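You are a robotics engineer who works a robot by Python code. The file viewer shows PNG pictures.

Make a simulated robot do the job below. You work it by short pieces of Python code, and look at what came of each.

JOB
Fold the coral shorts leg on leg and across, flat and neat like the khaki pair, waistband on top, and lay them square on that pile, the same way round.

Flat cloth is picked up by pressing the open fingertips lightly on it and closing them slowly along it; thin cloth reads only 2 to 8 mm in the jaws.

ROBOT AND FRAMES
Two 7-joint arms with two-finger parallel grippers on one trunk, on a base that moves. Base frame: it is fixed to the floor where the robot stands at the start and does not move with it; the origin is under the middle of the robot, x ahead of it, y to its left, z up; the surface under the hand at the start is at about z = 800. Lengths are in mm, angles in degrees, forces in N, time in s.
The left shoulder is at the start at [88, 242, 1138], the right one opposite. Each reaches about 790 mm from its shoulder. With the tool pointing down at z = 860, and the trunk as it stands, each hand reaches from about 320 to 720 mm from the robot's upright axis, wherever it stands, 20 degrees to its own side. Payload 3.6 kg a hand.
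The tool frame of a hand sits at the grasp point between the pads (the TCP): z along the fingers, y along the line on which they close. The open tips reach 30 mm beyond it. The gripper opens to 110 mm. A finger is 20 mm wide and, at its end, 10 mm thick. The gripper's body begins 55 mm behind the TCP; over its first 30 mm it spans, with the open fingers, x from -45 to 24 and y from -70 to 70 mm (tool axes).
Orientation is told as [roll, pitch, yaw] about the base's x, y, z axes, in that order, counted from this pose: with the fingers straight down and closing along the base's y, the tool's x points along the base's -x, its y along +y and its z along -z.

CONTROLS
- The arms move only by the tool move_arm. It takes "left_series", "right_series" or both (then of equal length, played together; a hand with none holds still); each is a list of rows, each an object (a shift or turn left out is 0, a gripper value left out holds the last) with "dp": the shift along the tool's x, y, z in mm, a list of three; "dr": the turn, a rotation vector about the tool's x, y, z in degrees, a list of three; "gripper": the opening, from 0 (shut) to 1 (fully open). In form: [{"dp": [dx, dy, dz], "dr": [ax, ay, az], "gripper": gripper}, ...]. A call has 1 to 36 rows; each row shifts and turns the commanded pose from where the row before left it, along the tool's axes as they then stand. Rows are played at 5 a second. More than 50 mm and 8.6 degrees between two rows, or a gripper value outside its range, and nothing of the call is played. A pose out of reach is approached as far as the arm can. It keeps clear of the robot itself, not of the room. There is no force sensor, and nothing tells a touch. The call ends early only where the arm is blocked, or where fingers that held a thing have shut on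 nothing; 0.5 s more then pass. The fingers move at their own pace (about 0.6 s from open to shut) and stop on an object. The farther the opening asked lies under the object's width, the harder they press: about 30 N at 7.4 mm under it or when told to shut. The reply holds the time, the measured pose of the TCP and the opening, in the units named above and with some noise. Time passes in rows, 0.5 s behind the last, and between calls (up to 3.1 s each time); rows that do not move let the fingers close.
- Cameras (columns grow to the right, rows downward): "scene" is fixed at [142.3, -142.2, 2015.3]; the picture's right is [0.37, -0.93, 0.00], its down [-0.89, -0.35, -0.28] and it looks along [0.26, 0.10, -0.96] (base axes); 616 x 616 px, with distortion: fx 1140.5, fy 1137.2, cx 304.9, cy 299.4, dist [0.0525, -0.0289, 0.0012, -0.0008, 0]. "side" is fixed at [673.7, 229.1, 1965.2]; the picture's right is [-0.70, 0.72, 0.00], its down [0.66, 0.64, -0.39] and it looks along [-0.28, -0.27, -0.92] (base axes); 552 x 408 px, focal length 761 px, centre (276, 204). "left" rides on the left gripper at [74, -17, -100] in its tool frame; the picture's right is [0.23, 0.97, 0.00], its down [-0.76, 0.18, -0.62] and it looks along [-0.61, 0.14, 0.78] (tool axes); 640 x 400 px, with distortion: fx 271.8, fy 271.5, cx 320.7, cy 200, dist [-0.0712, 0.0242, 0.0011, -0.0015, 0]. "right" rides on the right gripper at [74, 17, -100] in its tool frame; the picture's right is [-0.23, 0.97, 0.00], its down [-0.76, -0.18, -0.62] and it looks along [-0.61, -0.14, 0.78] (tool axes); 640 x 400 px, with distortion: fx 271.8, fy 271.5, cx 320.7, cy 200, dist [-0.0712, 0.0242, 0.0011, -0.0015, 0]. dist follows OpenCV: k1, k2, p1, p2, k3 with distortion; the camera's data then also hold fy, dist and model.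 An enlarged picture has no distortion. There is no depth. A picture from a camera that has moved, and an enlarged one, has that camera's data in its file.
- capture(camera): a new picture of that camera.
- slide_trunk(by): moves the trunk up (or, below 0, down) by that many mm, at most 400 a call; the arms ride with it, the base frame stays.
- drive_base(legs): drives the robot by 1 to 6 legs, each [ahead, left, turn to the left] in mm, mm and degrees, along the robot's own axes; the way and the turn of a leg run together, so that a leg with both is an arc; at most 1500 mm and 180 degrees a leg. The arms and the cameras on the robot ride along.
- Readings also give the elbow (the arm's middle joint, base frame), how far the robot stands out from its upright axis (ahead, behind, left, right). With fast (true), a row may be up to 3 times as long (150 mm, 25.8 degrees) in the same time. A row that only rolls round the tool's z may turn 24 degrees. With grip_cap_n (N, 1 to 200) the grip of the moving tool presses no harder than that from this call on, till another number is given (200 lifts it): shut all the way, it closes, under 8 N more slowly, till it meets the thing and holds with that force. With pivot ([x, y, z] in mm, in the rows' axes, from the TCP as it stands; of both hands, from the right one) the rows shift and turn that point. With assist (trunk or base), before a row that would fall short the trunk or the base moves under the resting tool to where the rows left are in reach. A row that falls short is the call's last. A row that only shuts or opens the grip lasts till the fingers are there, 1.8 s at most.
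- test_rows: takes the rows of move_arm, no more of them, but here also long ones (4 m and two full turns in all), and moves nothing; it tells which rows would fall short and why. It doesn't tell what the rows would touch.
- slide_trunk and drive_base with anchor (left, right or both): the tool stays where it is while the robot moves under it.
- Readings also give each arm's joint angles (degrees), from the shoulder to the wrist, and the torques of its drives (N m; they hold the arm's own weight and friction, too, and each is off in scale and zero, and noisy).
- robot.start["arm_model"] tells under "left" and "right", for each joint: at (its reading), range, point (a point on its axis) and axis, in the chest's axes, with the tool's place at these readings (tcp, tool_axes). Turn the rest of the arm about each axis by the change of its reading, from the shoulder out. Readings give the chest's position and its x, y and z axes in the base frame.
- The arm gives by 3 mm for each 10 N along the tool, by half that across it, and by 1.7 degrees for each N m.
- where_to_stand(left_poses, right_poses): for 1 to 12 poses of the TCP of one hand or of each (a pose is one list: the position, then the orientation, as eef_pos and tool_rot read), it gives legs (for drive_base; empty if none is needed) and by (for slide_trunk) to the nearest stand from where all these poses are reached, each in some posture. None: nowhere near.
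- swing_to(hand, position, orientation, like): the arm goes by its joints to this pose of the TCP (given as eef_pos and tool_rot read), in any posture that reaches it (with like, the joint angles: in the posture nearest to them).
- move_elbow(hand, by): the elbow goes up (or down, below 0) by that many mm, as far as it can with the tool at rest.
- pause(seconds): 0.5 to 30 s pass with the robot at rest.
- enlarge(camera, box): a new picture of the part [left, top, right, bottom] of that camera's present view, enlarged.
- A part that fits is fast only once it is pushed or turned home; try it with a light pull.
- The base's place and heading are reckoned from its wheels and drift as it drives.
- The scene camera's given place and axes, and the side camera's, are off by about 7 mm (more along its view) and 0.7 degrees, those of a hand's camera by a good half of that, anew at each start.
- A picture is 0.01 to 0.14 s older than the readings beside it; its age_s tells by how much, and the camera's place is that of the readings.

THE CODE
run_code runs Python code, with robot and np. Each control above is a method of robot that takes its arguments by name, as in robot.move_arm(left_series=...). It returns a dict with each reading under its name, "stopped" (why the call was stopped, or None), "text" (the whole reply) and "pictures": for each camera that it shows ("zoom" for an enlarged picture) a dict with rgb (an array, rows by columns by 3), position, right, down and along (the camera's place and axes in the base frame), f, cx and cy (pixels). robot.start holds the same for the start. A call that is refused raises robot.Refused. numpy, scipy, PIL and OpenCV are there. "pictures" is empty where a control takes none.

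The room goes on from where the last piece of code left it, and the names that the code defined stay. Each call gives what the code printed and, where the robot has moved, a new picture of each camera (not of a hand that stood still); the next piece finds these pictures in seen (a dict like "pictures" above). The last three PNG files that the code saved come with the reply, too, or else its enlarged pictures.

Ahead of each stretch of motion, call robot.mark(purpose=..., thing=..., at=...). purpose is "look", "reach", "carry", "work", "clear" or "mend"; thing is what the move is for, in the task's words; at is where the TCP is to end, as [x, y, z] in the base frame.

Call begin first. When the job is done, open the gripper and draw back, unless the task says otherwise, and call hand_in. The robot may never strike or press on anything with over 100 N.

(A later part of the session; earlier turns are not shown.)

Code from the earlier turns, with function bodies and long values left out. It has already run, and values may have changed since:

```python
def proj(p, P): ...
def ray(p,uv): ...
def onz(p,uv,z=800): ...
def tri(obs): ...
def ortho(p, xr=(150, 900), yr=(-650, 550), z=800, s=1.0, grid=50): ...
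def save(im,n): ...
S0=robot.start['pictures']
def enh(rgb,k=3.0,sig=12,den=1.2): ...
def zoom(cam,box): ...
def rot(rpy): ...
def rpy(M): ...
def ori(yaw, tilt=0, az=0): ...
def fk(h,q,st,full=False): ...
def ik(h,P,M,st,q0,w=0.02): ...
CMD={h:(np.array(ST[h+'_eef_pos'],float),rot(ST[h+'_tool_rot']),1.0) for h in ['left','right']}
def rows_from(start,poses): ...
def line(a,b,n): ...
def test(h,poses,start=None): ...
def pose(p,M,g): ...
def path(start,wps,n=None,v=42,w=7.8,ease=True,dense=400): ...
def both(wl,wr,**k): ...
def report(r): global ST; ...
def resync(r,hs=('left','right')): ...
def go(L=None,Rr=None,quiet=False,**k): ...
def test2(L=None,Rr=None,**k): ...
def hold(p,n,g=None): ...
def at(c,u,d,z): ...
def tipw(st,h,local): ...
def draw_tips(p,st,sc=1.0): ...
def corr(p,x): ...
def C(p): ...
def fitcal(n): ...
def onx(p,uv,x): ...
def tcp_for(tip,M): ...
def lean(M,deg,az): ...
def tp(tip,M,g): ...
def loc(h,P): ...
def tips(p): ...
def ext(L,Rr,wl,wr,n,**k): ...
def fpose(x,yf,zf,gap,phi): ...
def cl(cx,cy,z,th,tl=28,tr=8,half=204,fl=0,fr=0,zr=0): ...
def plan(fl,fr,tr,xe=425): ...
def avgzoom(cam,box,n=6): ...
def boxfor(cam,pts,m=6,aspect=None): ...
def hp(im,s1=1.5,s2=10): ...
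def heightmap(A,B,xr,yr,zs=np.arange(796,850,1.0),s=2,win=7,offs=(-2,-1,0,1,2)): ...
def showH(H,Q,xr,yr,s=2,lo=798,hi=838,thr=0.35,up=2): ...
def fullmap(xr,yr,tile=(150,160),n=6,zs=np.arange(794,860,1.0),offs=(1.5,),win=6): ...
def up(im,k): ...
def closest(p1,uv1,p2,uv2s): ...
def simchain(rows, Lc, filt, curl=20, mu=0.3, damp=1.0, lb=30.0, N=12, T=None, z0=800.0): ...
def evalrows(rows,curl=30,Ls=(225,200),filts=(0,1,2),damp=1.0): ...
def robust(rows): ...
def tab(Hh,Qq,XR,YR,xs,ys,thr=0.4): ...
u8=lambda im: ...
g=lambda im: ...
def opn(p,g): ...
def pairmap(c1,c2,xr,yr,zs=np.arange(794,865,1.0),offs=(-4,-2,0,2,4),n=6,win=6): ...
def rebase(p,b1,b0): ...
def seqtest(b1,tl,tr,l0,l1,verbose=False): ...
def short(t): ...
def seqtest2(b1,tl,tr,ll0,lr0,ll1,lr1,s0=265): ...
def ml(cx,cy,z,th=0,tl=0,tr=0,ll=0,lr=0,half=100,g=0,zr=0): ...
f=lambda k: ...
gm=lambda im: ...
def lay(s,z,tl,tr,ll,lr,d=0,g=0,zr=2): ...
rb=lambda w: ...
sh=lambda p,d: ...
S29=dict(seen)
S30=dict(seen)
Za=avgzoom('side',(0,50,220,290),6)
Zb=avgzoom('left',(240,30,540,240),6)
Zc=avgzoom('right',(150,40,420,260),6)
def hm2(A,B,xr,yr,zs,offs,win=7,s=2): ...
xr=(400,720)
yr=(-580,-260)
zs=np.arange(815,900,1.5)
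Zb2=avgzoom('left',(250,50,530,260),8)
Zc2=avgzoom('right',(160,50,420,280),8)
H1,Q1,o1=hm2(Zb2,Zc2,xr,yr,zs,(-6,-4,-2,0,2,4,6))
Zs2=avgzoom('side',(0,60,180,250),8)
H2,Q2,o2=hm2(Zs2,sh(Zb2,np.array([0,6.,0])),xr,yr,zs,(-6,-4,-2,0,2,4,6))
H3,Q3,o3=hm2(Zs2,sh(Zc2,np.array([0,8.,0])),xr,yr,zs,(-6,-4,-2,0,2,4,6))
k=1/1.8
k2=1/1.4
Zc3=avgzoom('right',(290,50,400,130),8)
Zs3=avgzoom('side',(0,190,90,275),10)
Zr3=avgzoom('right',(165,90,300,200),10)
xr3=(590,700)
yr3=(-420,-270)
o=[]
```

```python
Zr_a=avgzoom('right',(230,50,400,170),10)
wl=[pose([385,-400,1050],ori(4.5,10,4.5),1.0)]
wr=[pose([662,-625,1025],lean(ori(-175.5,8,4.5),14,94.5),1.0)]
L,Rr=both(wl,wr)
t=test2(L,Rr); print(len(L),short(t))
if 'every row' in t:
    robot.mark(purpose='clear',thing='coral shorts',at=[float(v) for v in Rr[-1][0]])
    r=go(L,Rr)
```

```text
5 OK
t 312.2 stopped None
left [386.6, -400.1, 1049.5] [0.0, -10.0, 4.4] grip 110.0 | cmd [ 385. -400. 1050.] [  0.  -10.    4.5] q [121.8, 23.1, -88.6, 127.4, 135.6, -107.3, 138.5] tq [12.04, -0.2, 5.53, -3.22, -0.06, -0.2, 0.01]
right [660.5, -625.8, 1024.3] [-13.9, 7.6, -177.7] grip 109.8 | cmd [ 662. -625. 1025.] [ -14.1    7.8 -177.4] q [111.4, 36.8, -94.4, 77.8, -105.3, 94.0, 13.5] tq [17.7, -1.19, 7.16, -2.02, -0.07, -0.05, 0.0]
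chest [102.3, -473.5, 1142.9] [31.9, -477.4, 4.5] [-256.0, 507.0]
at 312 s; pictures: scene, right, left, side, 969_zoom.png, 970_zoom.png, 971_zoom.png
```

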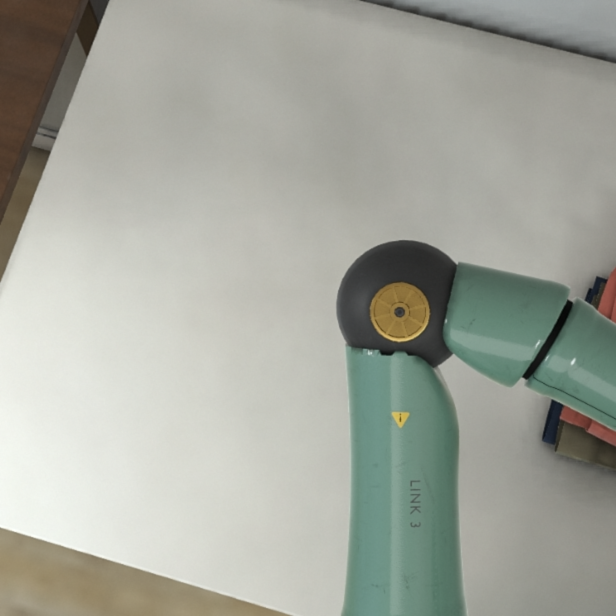

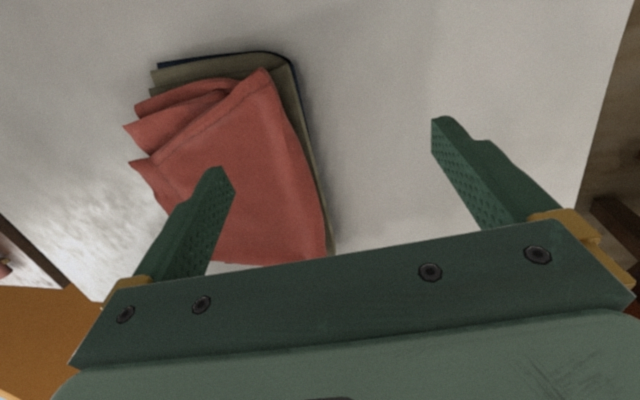

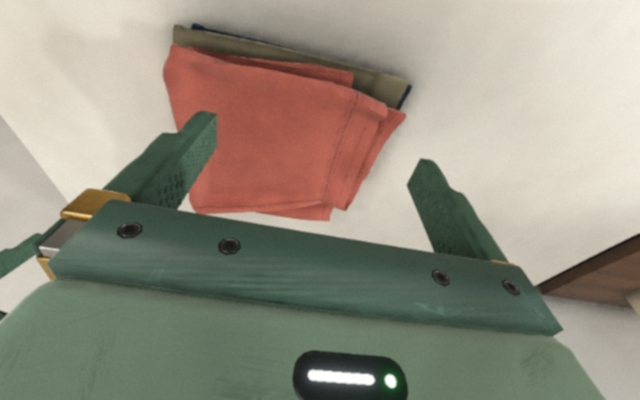

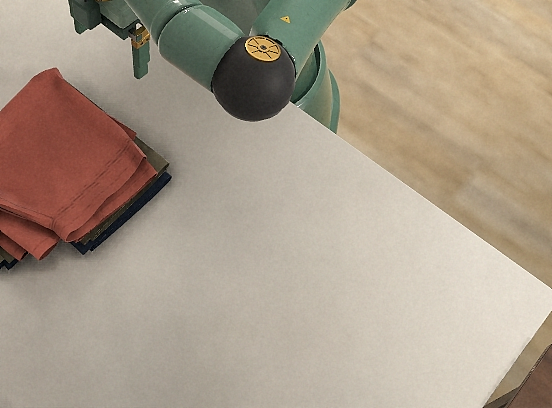

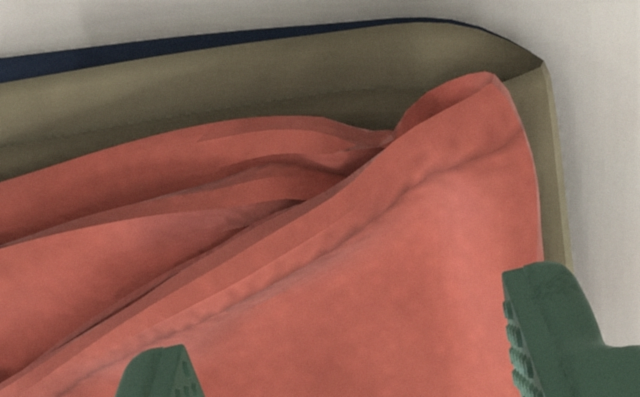

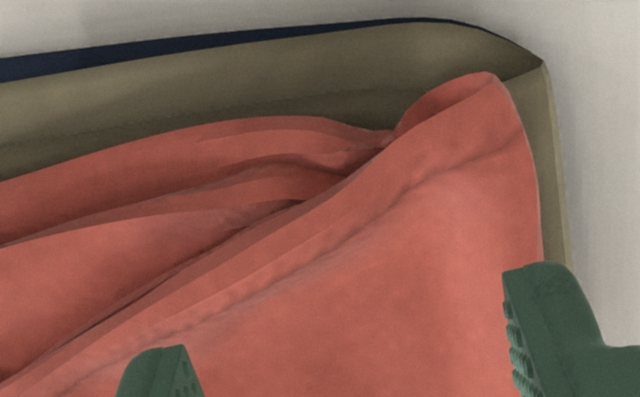

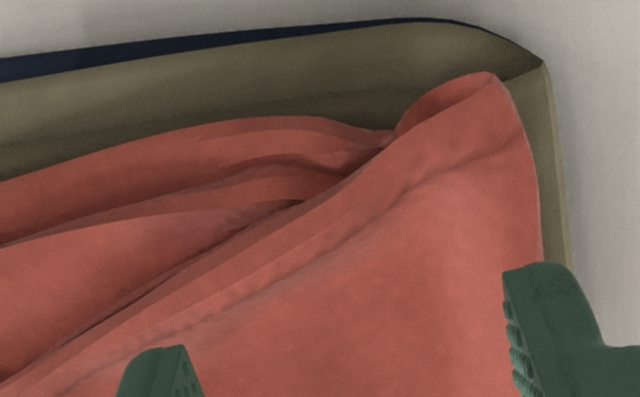

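```python
S31=dict(seen); P=dict(S31)
Zr_b=avgzoom('right',(150,45,310,170),10)
xr4=(600,725); yr4=(-570,-370); zs=np.arange(812,905,1.5)
H4,Q4,o4=heightmap(Zr_a,Zr_b,xr4,yr4,zs=zs,offs=(-2,-1,0,1,2),win=6)
tab(H4,Q4,xr4,yr4,range(715,605,-8),range(-380,-565,-12),0.45)
save(showH(H4,Q4,xr4,yr4,lo=820,hi=895,thr=0.4,up=2),'a.png')
Zall=avgzoom('right',(110,40,350,270),6); Zl=avgzoom('left',(150,10,430,230),6)
save(np.vstack([up(gm(Zall['rgb']),1.5),up(u8(Zl['rgb']),1.5)]),'b.png')
```

```text
[(0.62, -2), (0.77, -1), (0.83, 0), (0.7, 1), (0.61, 2)]
     -380 -392 -404 -416 -428 -440 -452 -464 -476 -488 -500 -512 -524 -536 -548 -560
715      .    .    .    .    .   46   25   22   34    .    .    .    .    .    .    .
707      .    .    .    .    .   60   63   72   91    .    .    .    .    .    .    .
699      .    .    .    .    .   57   57   70   79   46    .    .    .    .    .    .
691      .    .    .    .    .   70   81   49   60   43   81   78   79   64    .    .
683      .    .    .    .   67   69   73   72   82   85   79   76   78   72    .    .
675      .    .    .    .   72    .    .    .   84   81   78   70   72   12    .    .
667      .    .    .    .   69   81   84   84   82   81   66   66   69   12    .    .
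659      .    .    .    .    .    .   82   82   28   64   64   63   67   12    .    .
651      .    .    .    .    .    .    .    .    .    .    .    .    .    .    .    .
643      .    .    .    .    .    .    .    .    .    .    .    .    .    .    .    .
635      .    .    .    .    .    .    .    .    .    .    .    .    .    .    .    .
627      .    .    .    .    .    .    .    .    .    .    .    .    .    .    .    .
619      .    .    .    .    .    .    .    .    .    .    .    .    .    .    .    .
611      .    .    .    .    .    .    .    .    .    .    .    .    .    .    .    .
at 312 s; pictures: a.png, b.png
```

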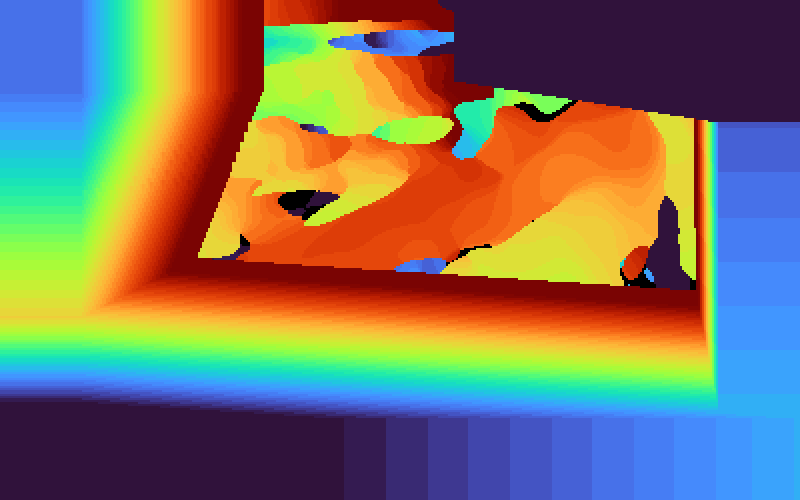

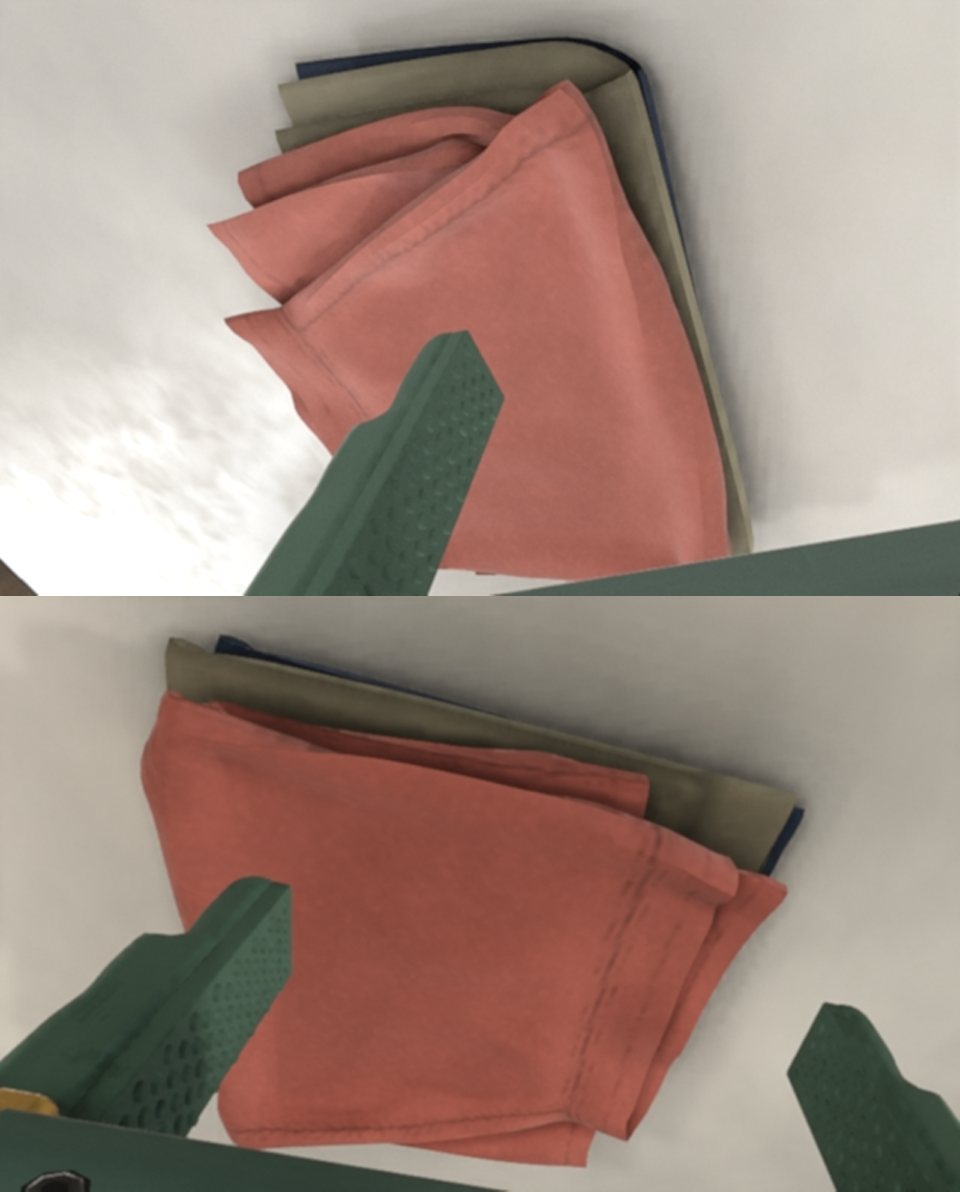

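```python
MP=ori(-173.5,7,6.5)
wr=[tp([668,-505,925],lean(MP,3,96),0.55),tp([670,-479,880],MP,0.5),tp([677,-478,848],MP,0.5),tp([679,-478,836],MP,0.5)]
Rr=path(CMD['right'],wr,n=11)
up_=path(Rr[-1],[tp([679,-478,880],MP,0.5),tp([672,-505,970],ori(-175.5,9,4.5),0.6)],n=5)
t=test2(None,Rr+up_); print(short(t)); print([tips(p).round(0).tolist() for p in Rr])
if 'every row' in t:
    robot.mark(purpose='work',thing='coral shorts: pat the far edge flat',at=[float(v) for v in Rr[-1][0]])
    r=go(None,Rr)
```

```text
OK
[[666.0, -608.0, 993.0], [666.0, -586.0, 985.0], [666.0, -564.0, 974.0], [667.0, -544.0, 961.0], [667.0, -526.0, 946.0], [668.0, -509.0, 930.0], [668.0, -494.0, 912.0], [669.0, -481.0, 890.0], [672.0, -478.0, 867.0], [678.0, -478.0, 845.0], [679.0, -478.0, 836.0]]
t 314.8 stopped None
left [384.8, -400.8, 1049.7] [0.1, -10.1, 4.4] grip 110.0 | cmd [ 385. -400. 1050.] [  0.  -10.    4.5] q [121.7, 23.0, -88.7, 127.3, 135.5, -107.4, 138.5] tq [11.53, 0.57, 5.97, -2.86, -0.08, -0.11, 0.04]
right [673.2, -478.7, 874.0] [-0.2, 6.7, -173.8] grip 53.3 | cmd [ 675.4 -478.4  865.8] [   0.     7.  -173.5] q [98.0, 3.7, -102.6, 50.1, -114.1, 87.4, 19.9] tq [9.74, 0.45, 0.91, -1.48, -0.33, -0.55, -0.01]
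chest [100.0, -473.7, 1143.5] [31.8, -477.4, 4.5] [-256.0, 507.0]
at 315 s; pictures: scene, right, side
```

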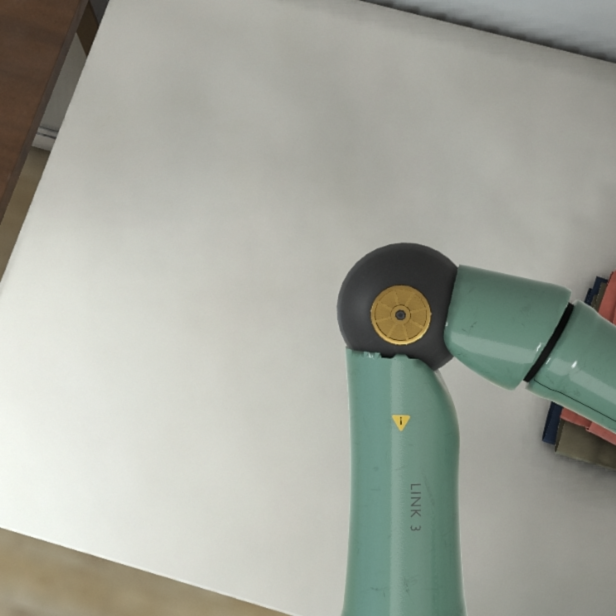

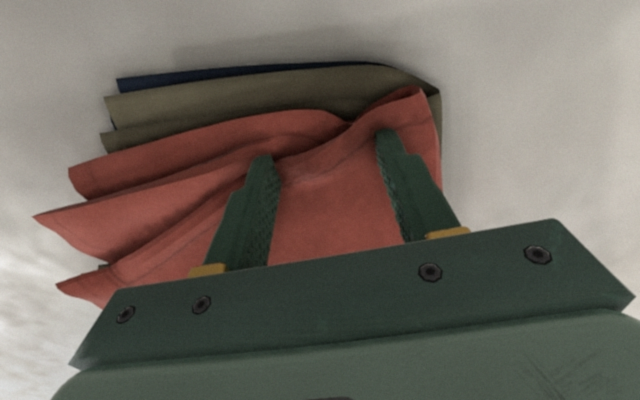

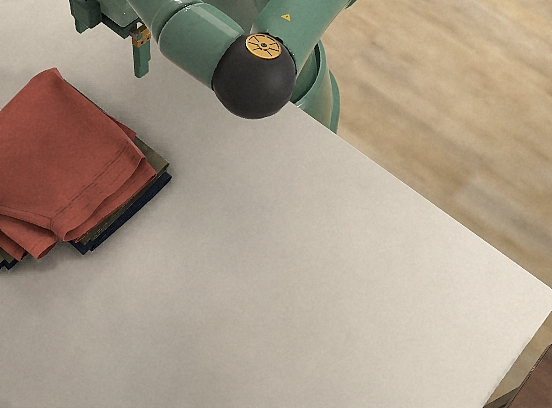

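```python
Rr=path(CMD['right'],[tp([678,-478,885],MP,0.5),pose([669.8,-513.3,1006.1],rot([-10.2,9.8,-177.3]),0.6)],n=6)
t=test2(None,Rr); print(short(t))
if 'every row' in t:
    robot.mark(purpose='clear',thing='coral shorts',at=[float(v) for v in Rr[-1][0]])
    r=go(None,Rr)
Zr_c=avgzoom('right',(230,50,400,170),10); Zc4=avgzoom('right',(150,40,420,260),6); Zl2=avgzoom('left',(150,10,430,230),6)
save(np.vstack([np.hstack([gm(Zr_a['rgb']),gm(Zr_c['rgb'])]),np.hstack([gm(Zc['rgb']),gm(Zc4['rgb'])]),np.hstack([u8(Zl['rgb']),u8(Zl2['rgb'])])]),'a.png')
```

```text
OK
t 316.5 stopped None
left [386.7, -400.6, 1049.4] [0.1, -10.0, 4.4] grip 110.0 | cmd [ 385. -400. 1050.] [  0.  -10.    4.5] q [121.9, 23.0, -88.6, 127.3, 135.7, -107.4, 138.5] tq [11.88, -0.39, 5.63, -2.94, -0.1, -0.15, 0.07]
right [669.8, -513.4, 1005.6] [-10.5, 9.8, -177.7] grip 65.0 | cmd [ 669.8 -513.3 1006.1] [ -10.2    9.8 -177.3] q [109.6, 19.2, -95.3, 69.0, -109.6, 91.2, 23.8] tq [19.03, 0.84, 6.59, -1.31, -0.01, -0.07, -0.08]
chest [102.4, -473.4, 1143.0] [31.8, -477.4, 4.5] [-256.0, 507.0]
at 316 s; pictures: scene, right, side, a.png
```

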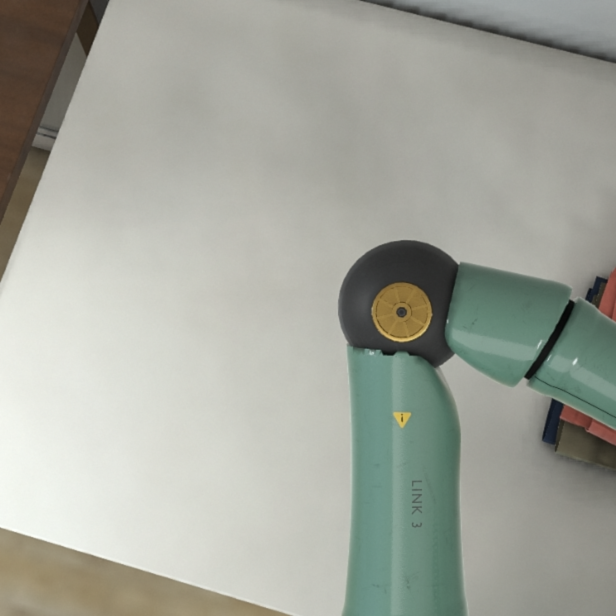

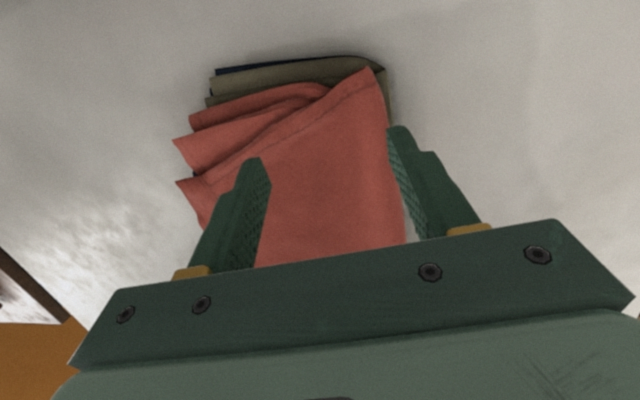

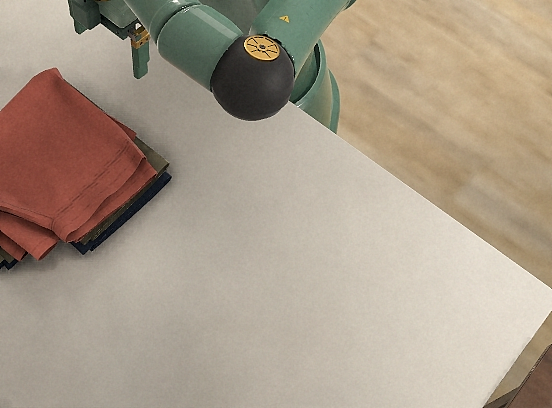

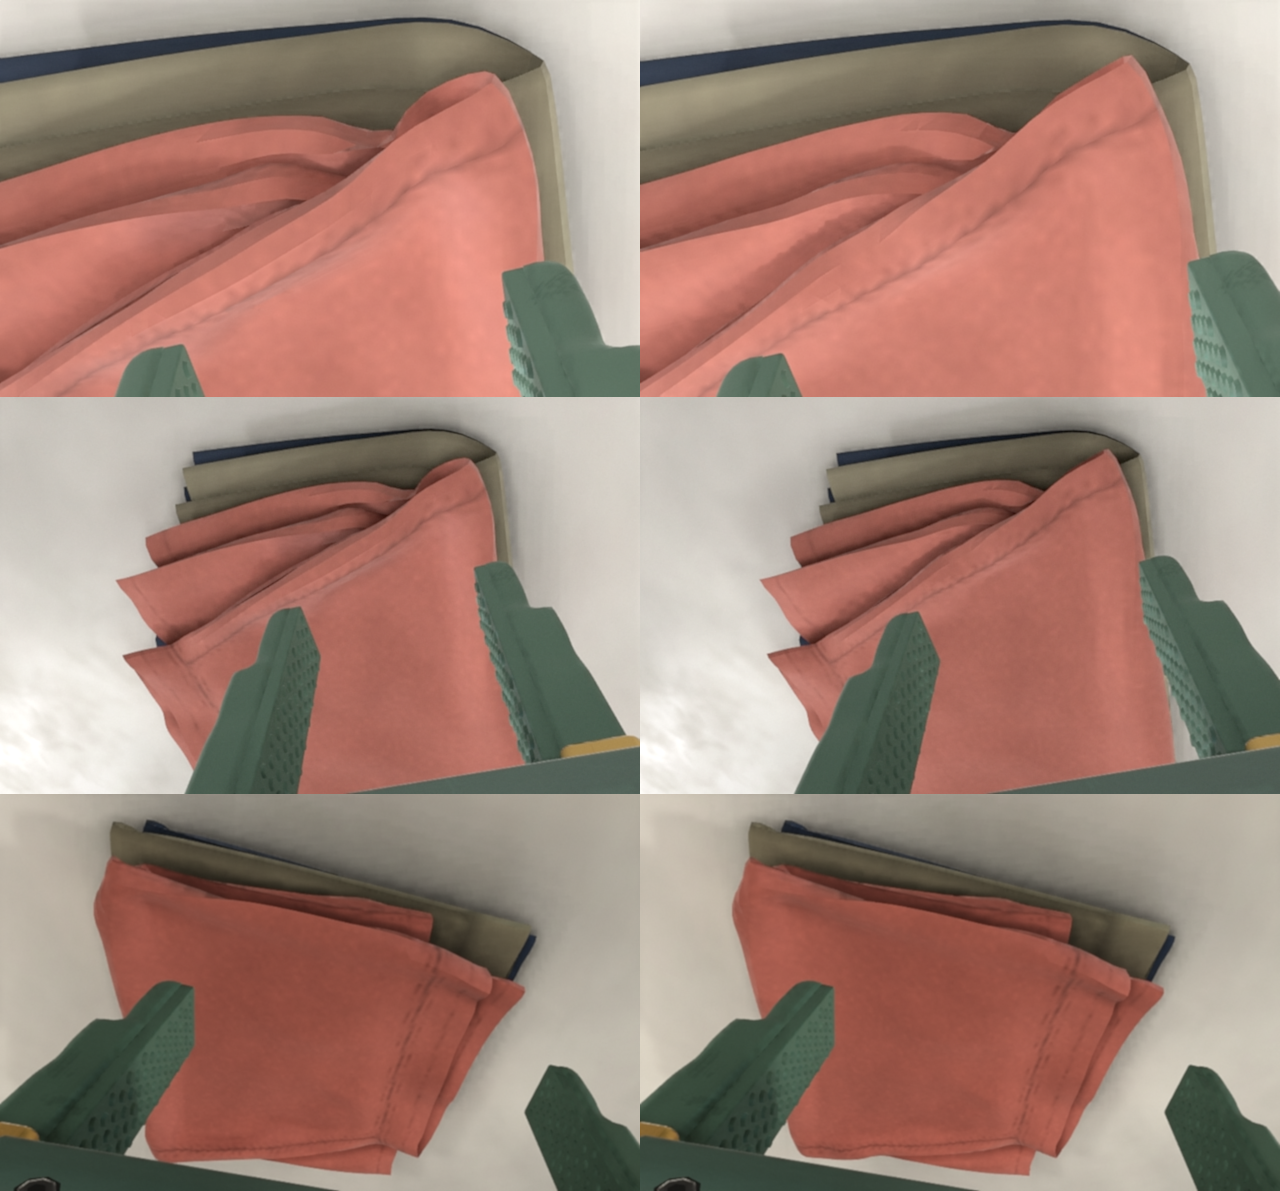

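```python
Zl3=avgzoom('left',(180,165,360,235),10); Zr4=avgzoom('right',(180,60,390,200),10)
save(np.vstack([up(enh(u8(Zl3['rgb'])),1.5),up(enh(u8(Zr4['rgb'])),1.5)]),'a.png')
xr5=(570,720); yr5=(-560,-300)
o=[]
for z in (850,860,870,880):
    a=enh(u8(ortho(Zl3,xr5,yr5,z,2,0)))[...,0]; b=enh(u8(ortho(Zr4,xr5,yr5,z,2,0)))[...,0]
    o.append(np.stack([a,b,b],2))
save(np.vstack([np.hstack(o[:2]),np.hstack(o[2:])]),'b.png')
```

```text
at 316 s; pictures: a.png, b.png
```

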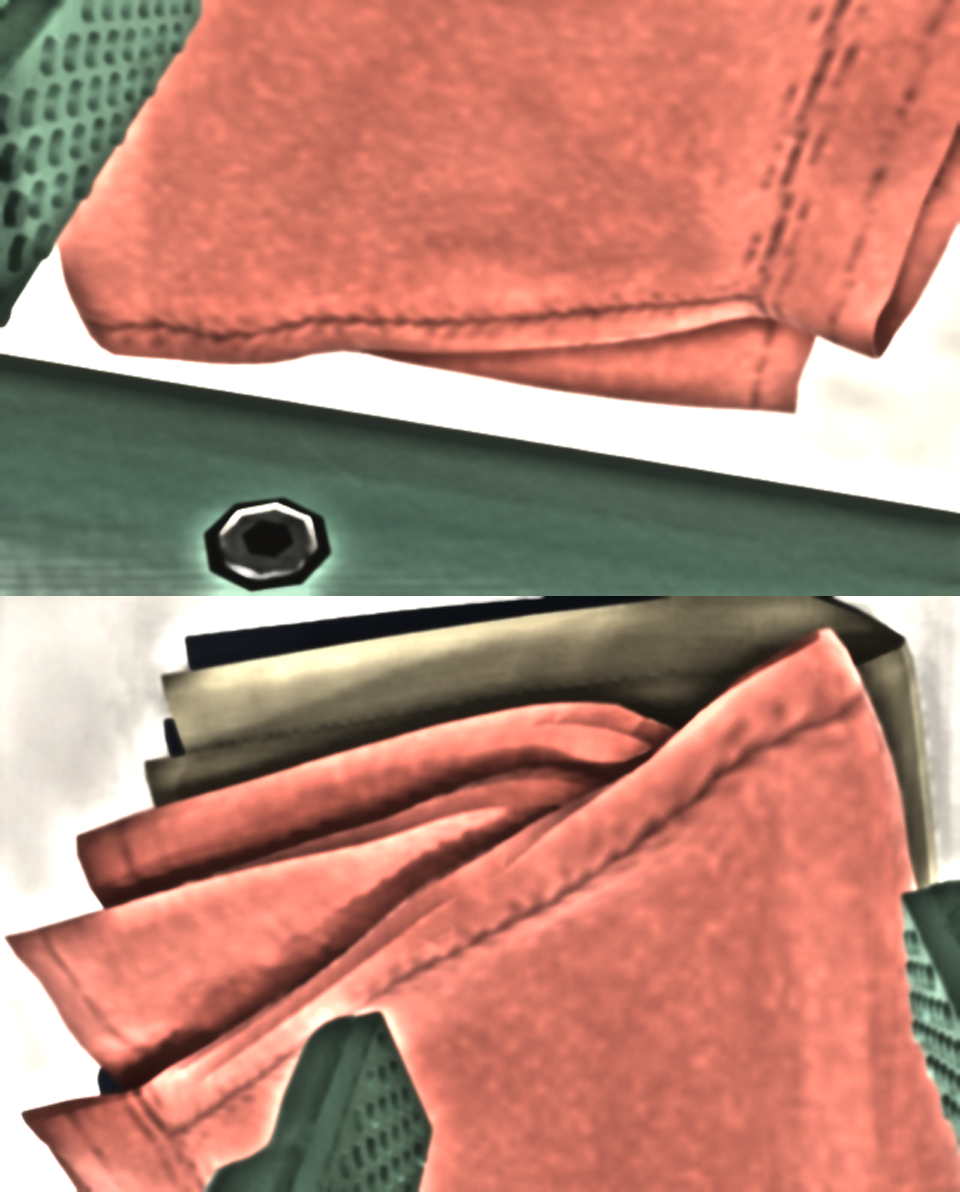

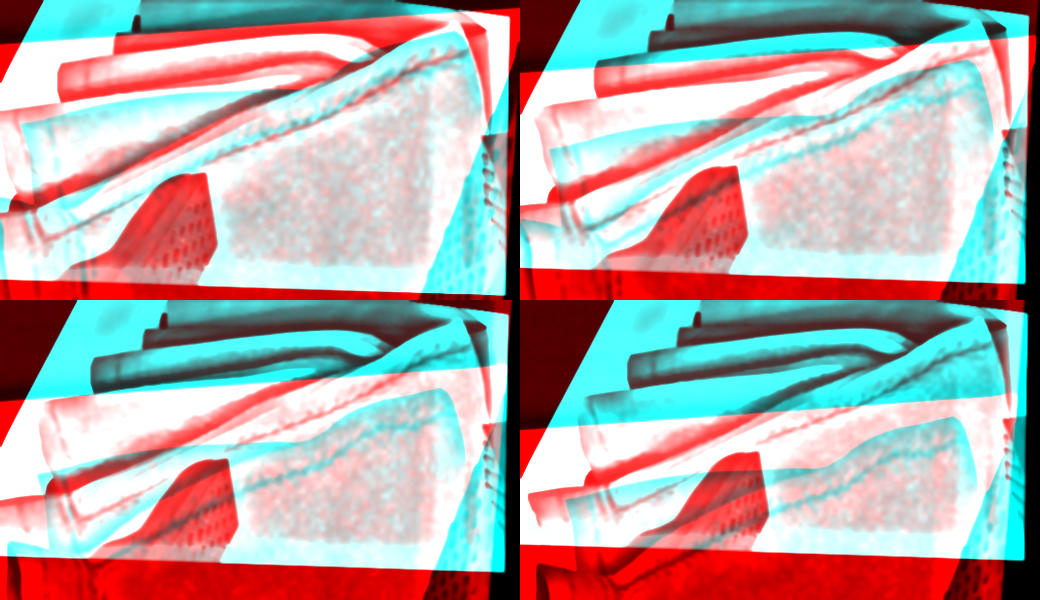

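```python
Rr=path(CMD['right'],[pose([600,-660,1075],lean(ori(-175.5,12,4.5),10,94.5),1.0)])
t=test2(None,Rr); print(short(t))
if 'every row' in t:
    robot.mark(purpose='clear',thing='coral shorts',at=[float(v) for v in Rr[-1][0]])
    r=go(None,Rr)
F={c:robot.capture(camera=c)['pictures'][c] for c in ('side','left')}
save(np.hstack([ortho(C(S0['side']),(360,760),(-600,-200),822,1.5,50),ortho(C(F['side']),(360,760),(-600,-200),845,1.5,50),ortho(F['left'],(360,760),(-600,-200),845,1.5,50)]),'a.png')
```

```text
OK
t 318.2 stopped None
left [386.7, -400.6, 1049.3] [0.1, -10.0, 4.4] grip 110.0 | cmd [ 385. -400. 1050.] [  0.  -10.    4.5] q [121.8, 23.0, -88.6, 127.3, 135.7, -107.4, 138.5] tq [11.92, -0.31, 5.85, -2.9, -0.11, -0.13, 0.05]
right [599.6, -660.9, 1074.5] [-10.4, 11.4, -177.6] grip 109.9 | cmd [ 600. -660. 1075.] [ -10.2   11.8 -177.6] q [120.3, 48.3, -95.1, 97.3, -108.7, 99.1, 20.0] tq [14.83, -2.07, 6.73, -2.0, -0.11, -0.1, -0.06]
chest [102.4, -473.5, 1143.0] [31.9, -477.4, 4.5] [-256.0, 507.0]
at 318 s; pictures: scene, right, side, a.png
```

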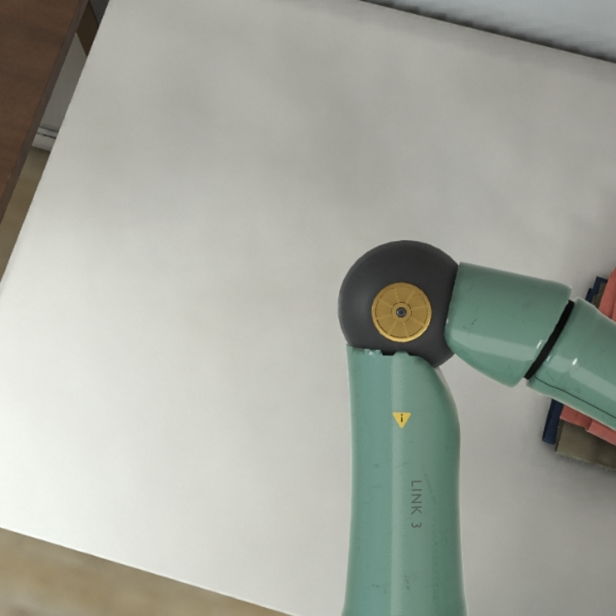

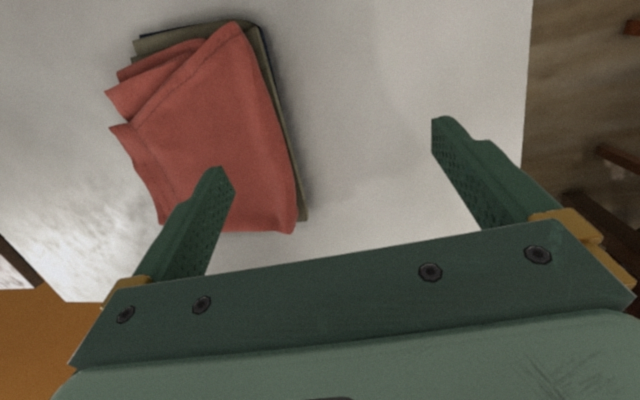

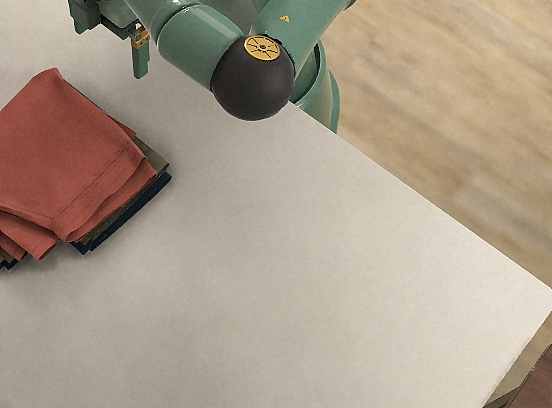

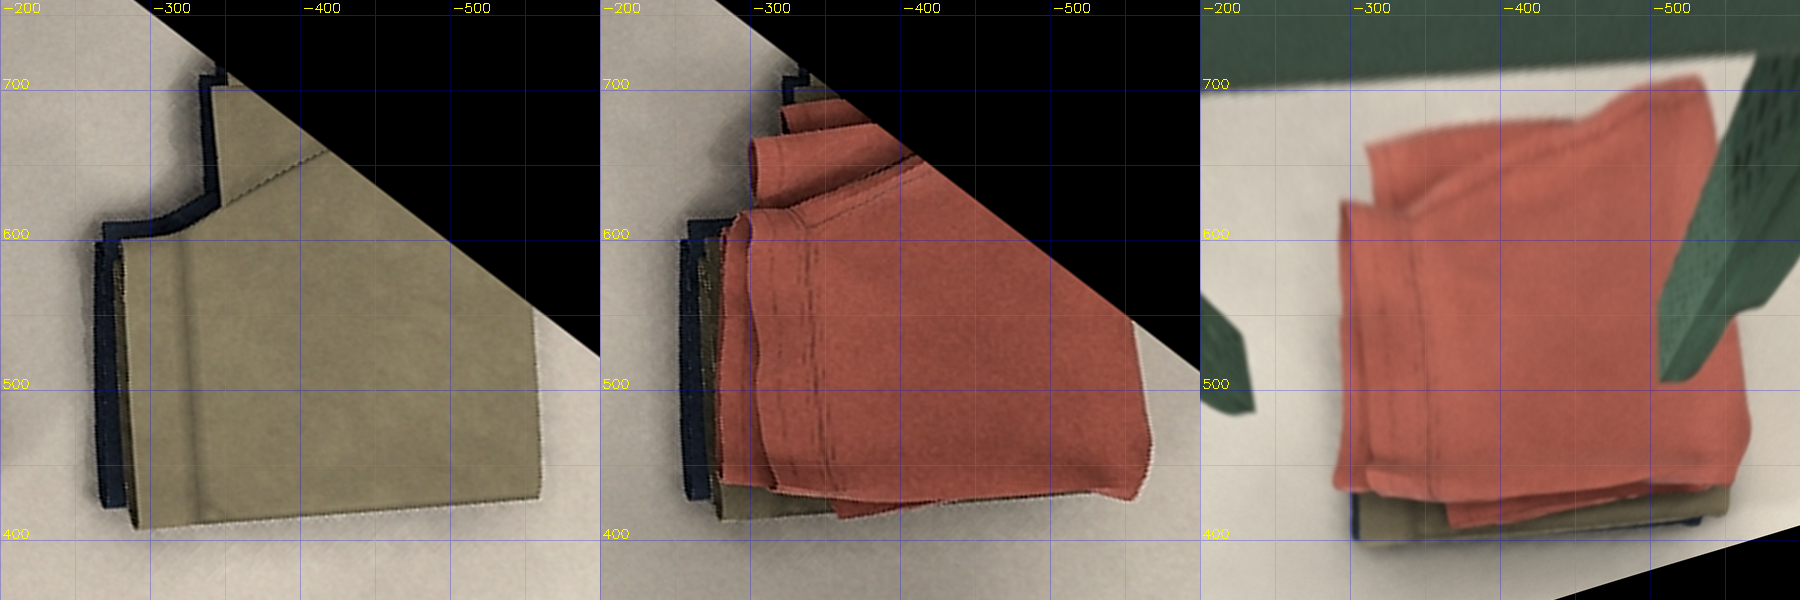

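Request:
hand_in()

```text
Handed in.
```

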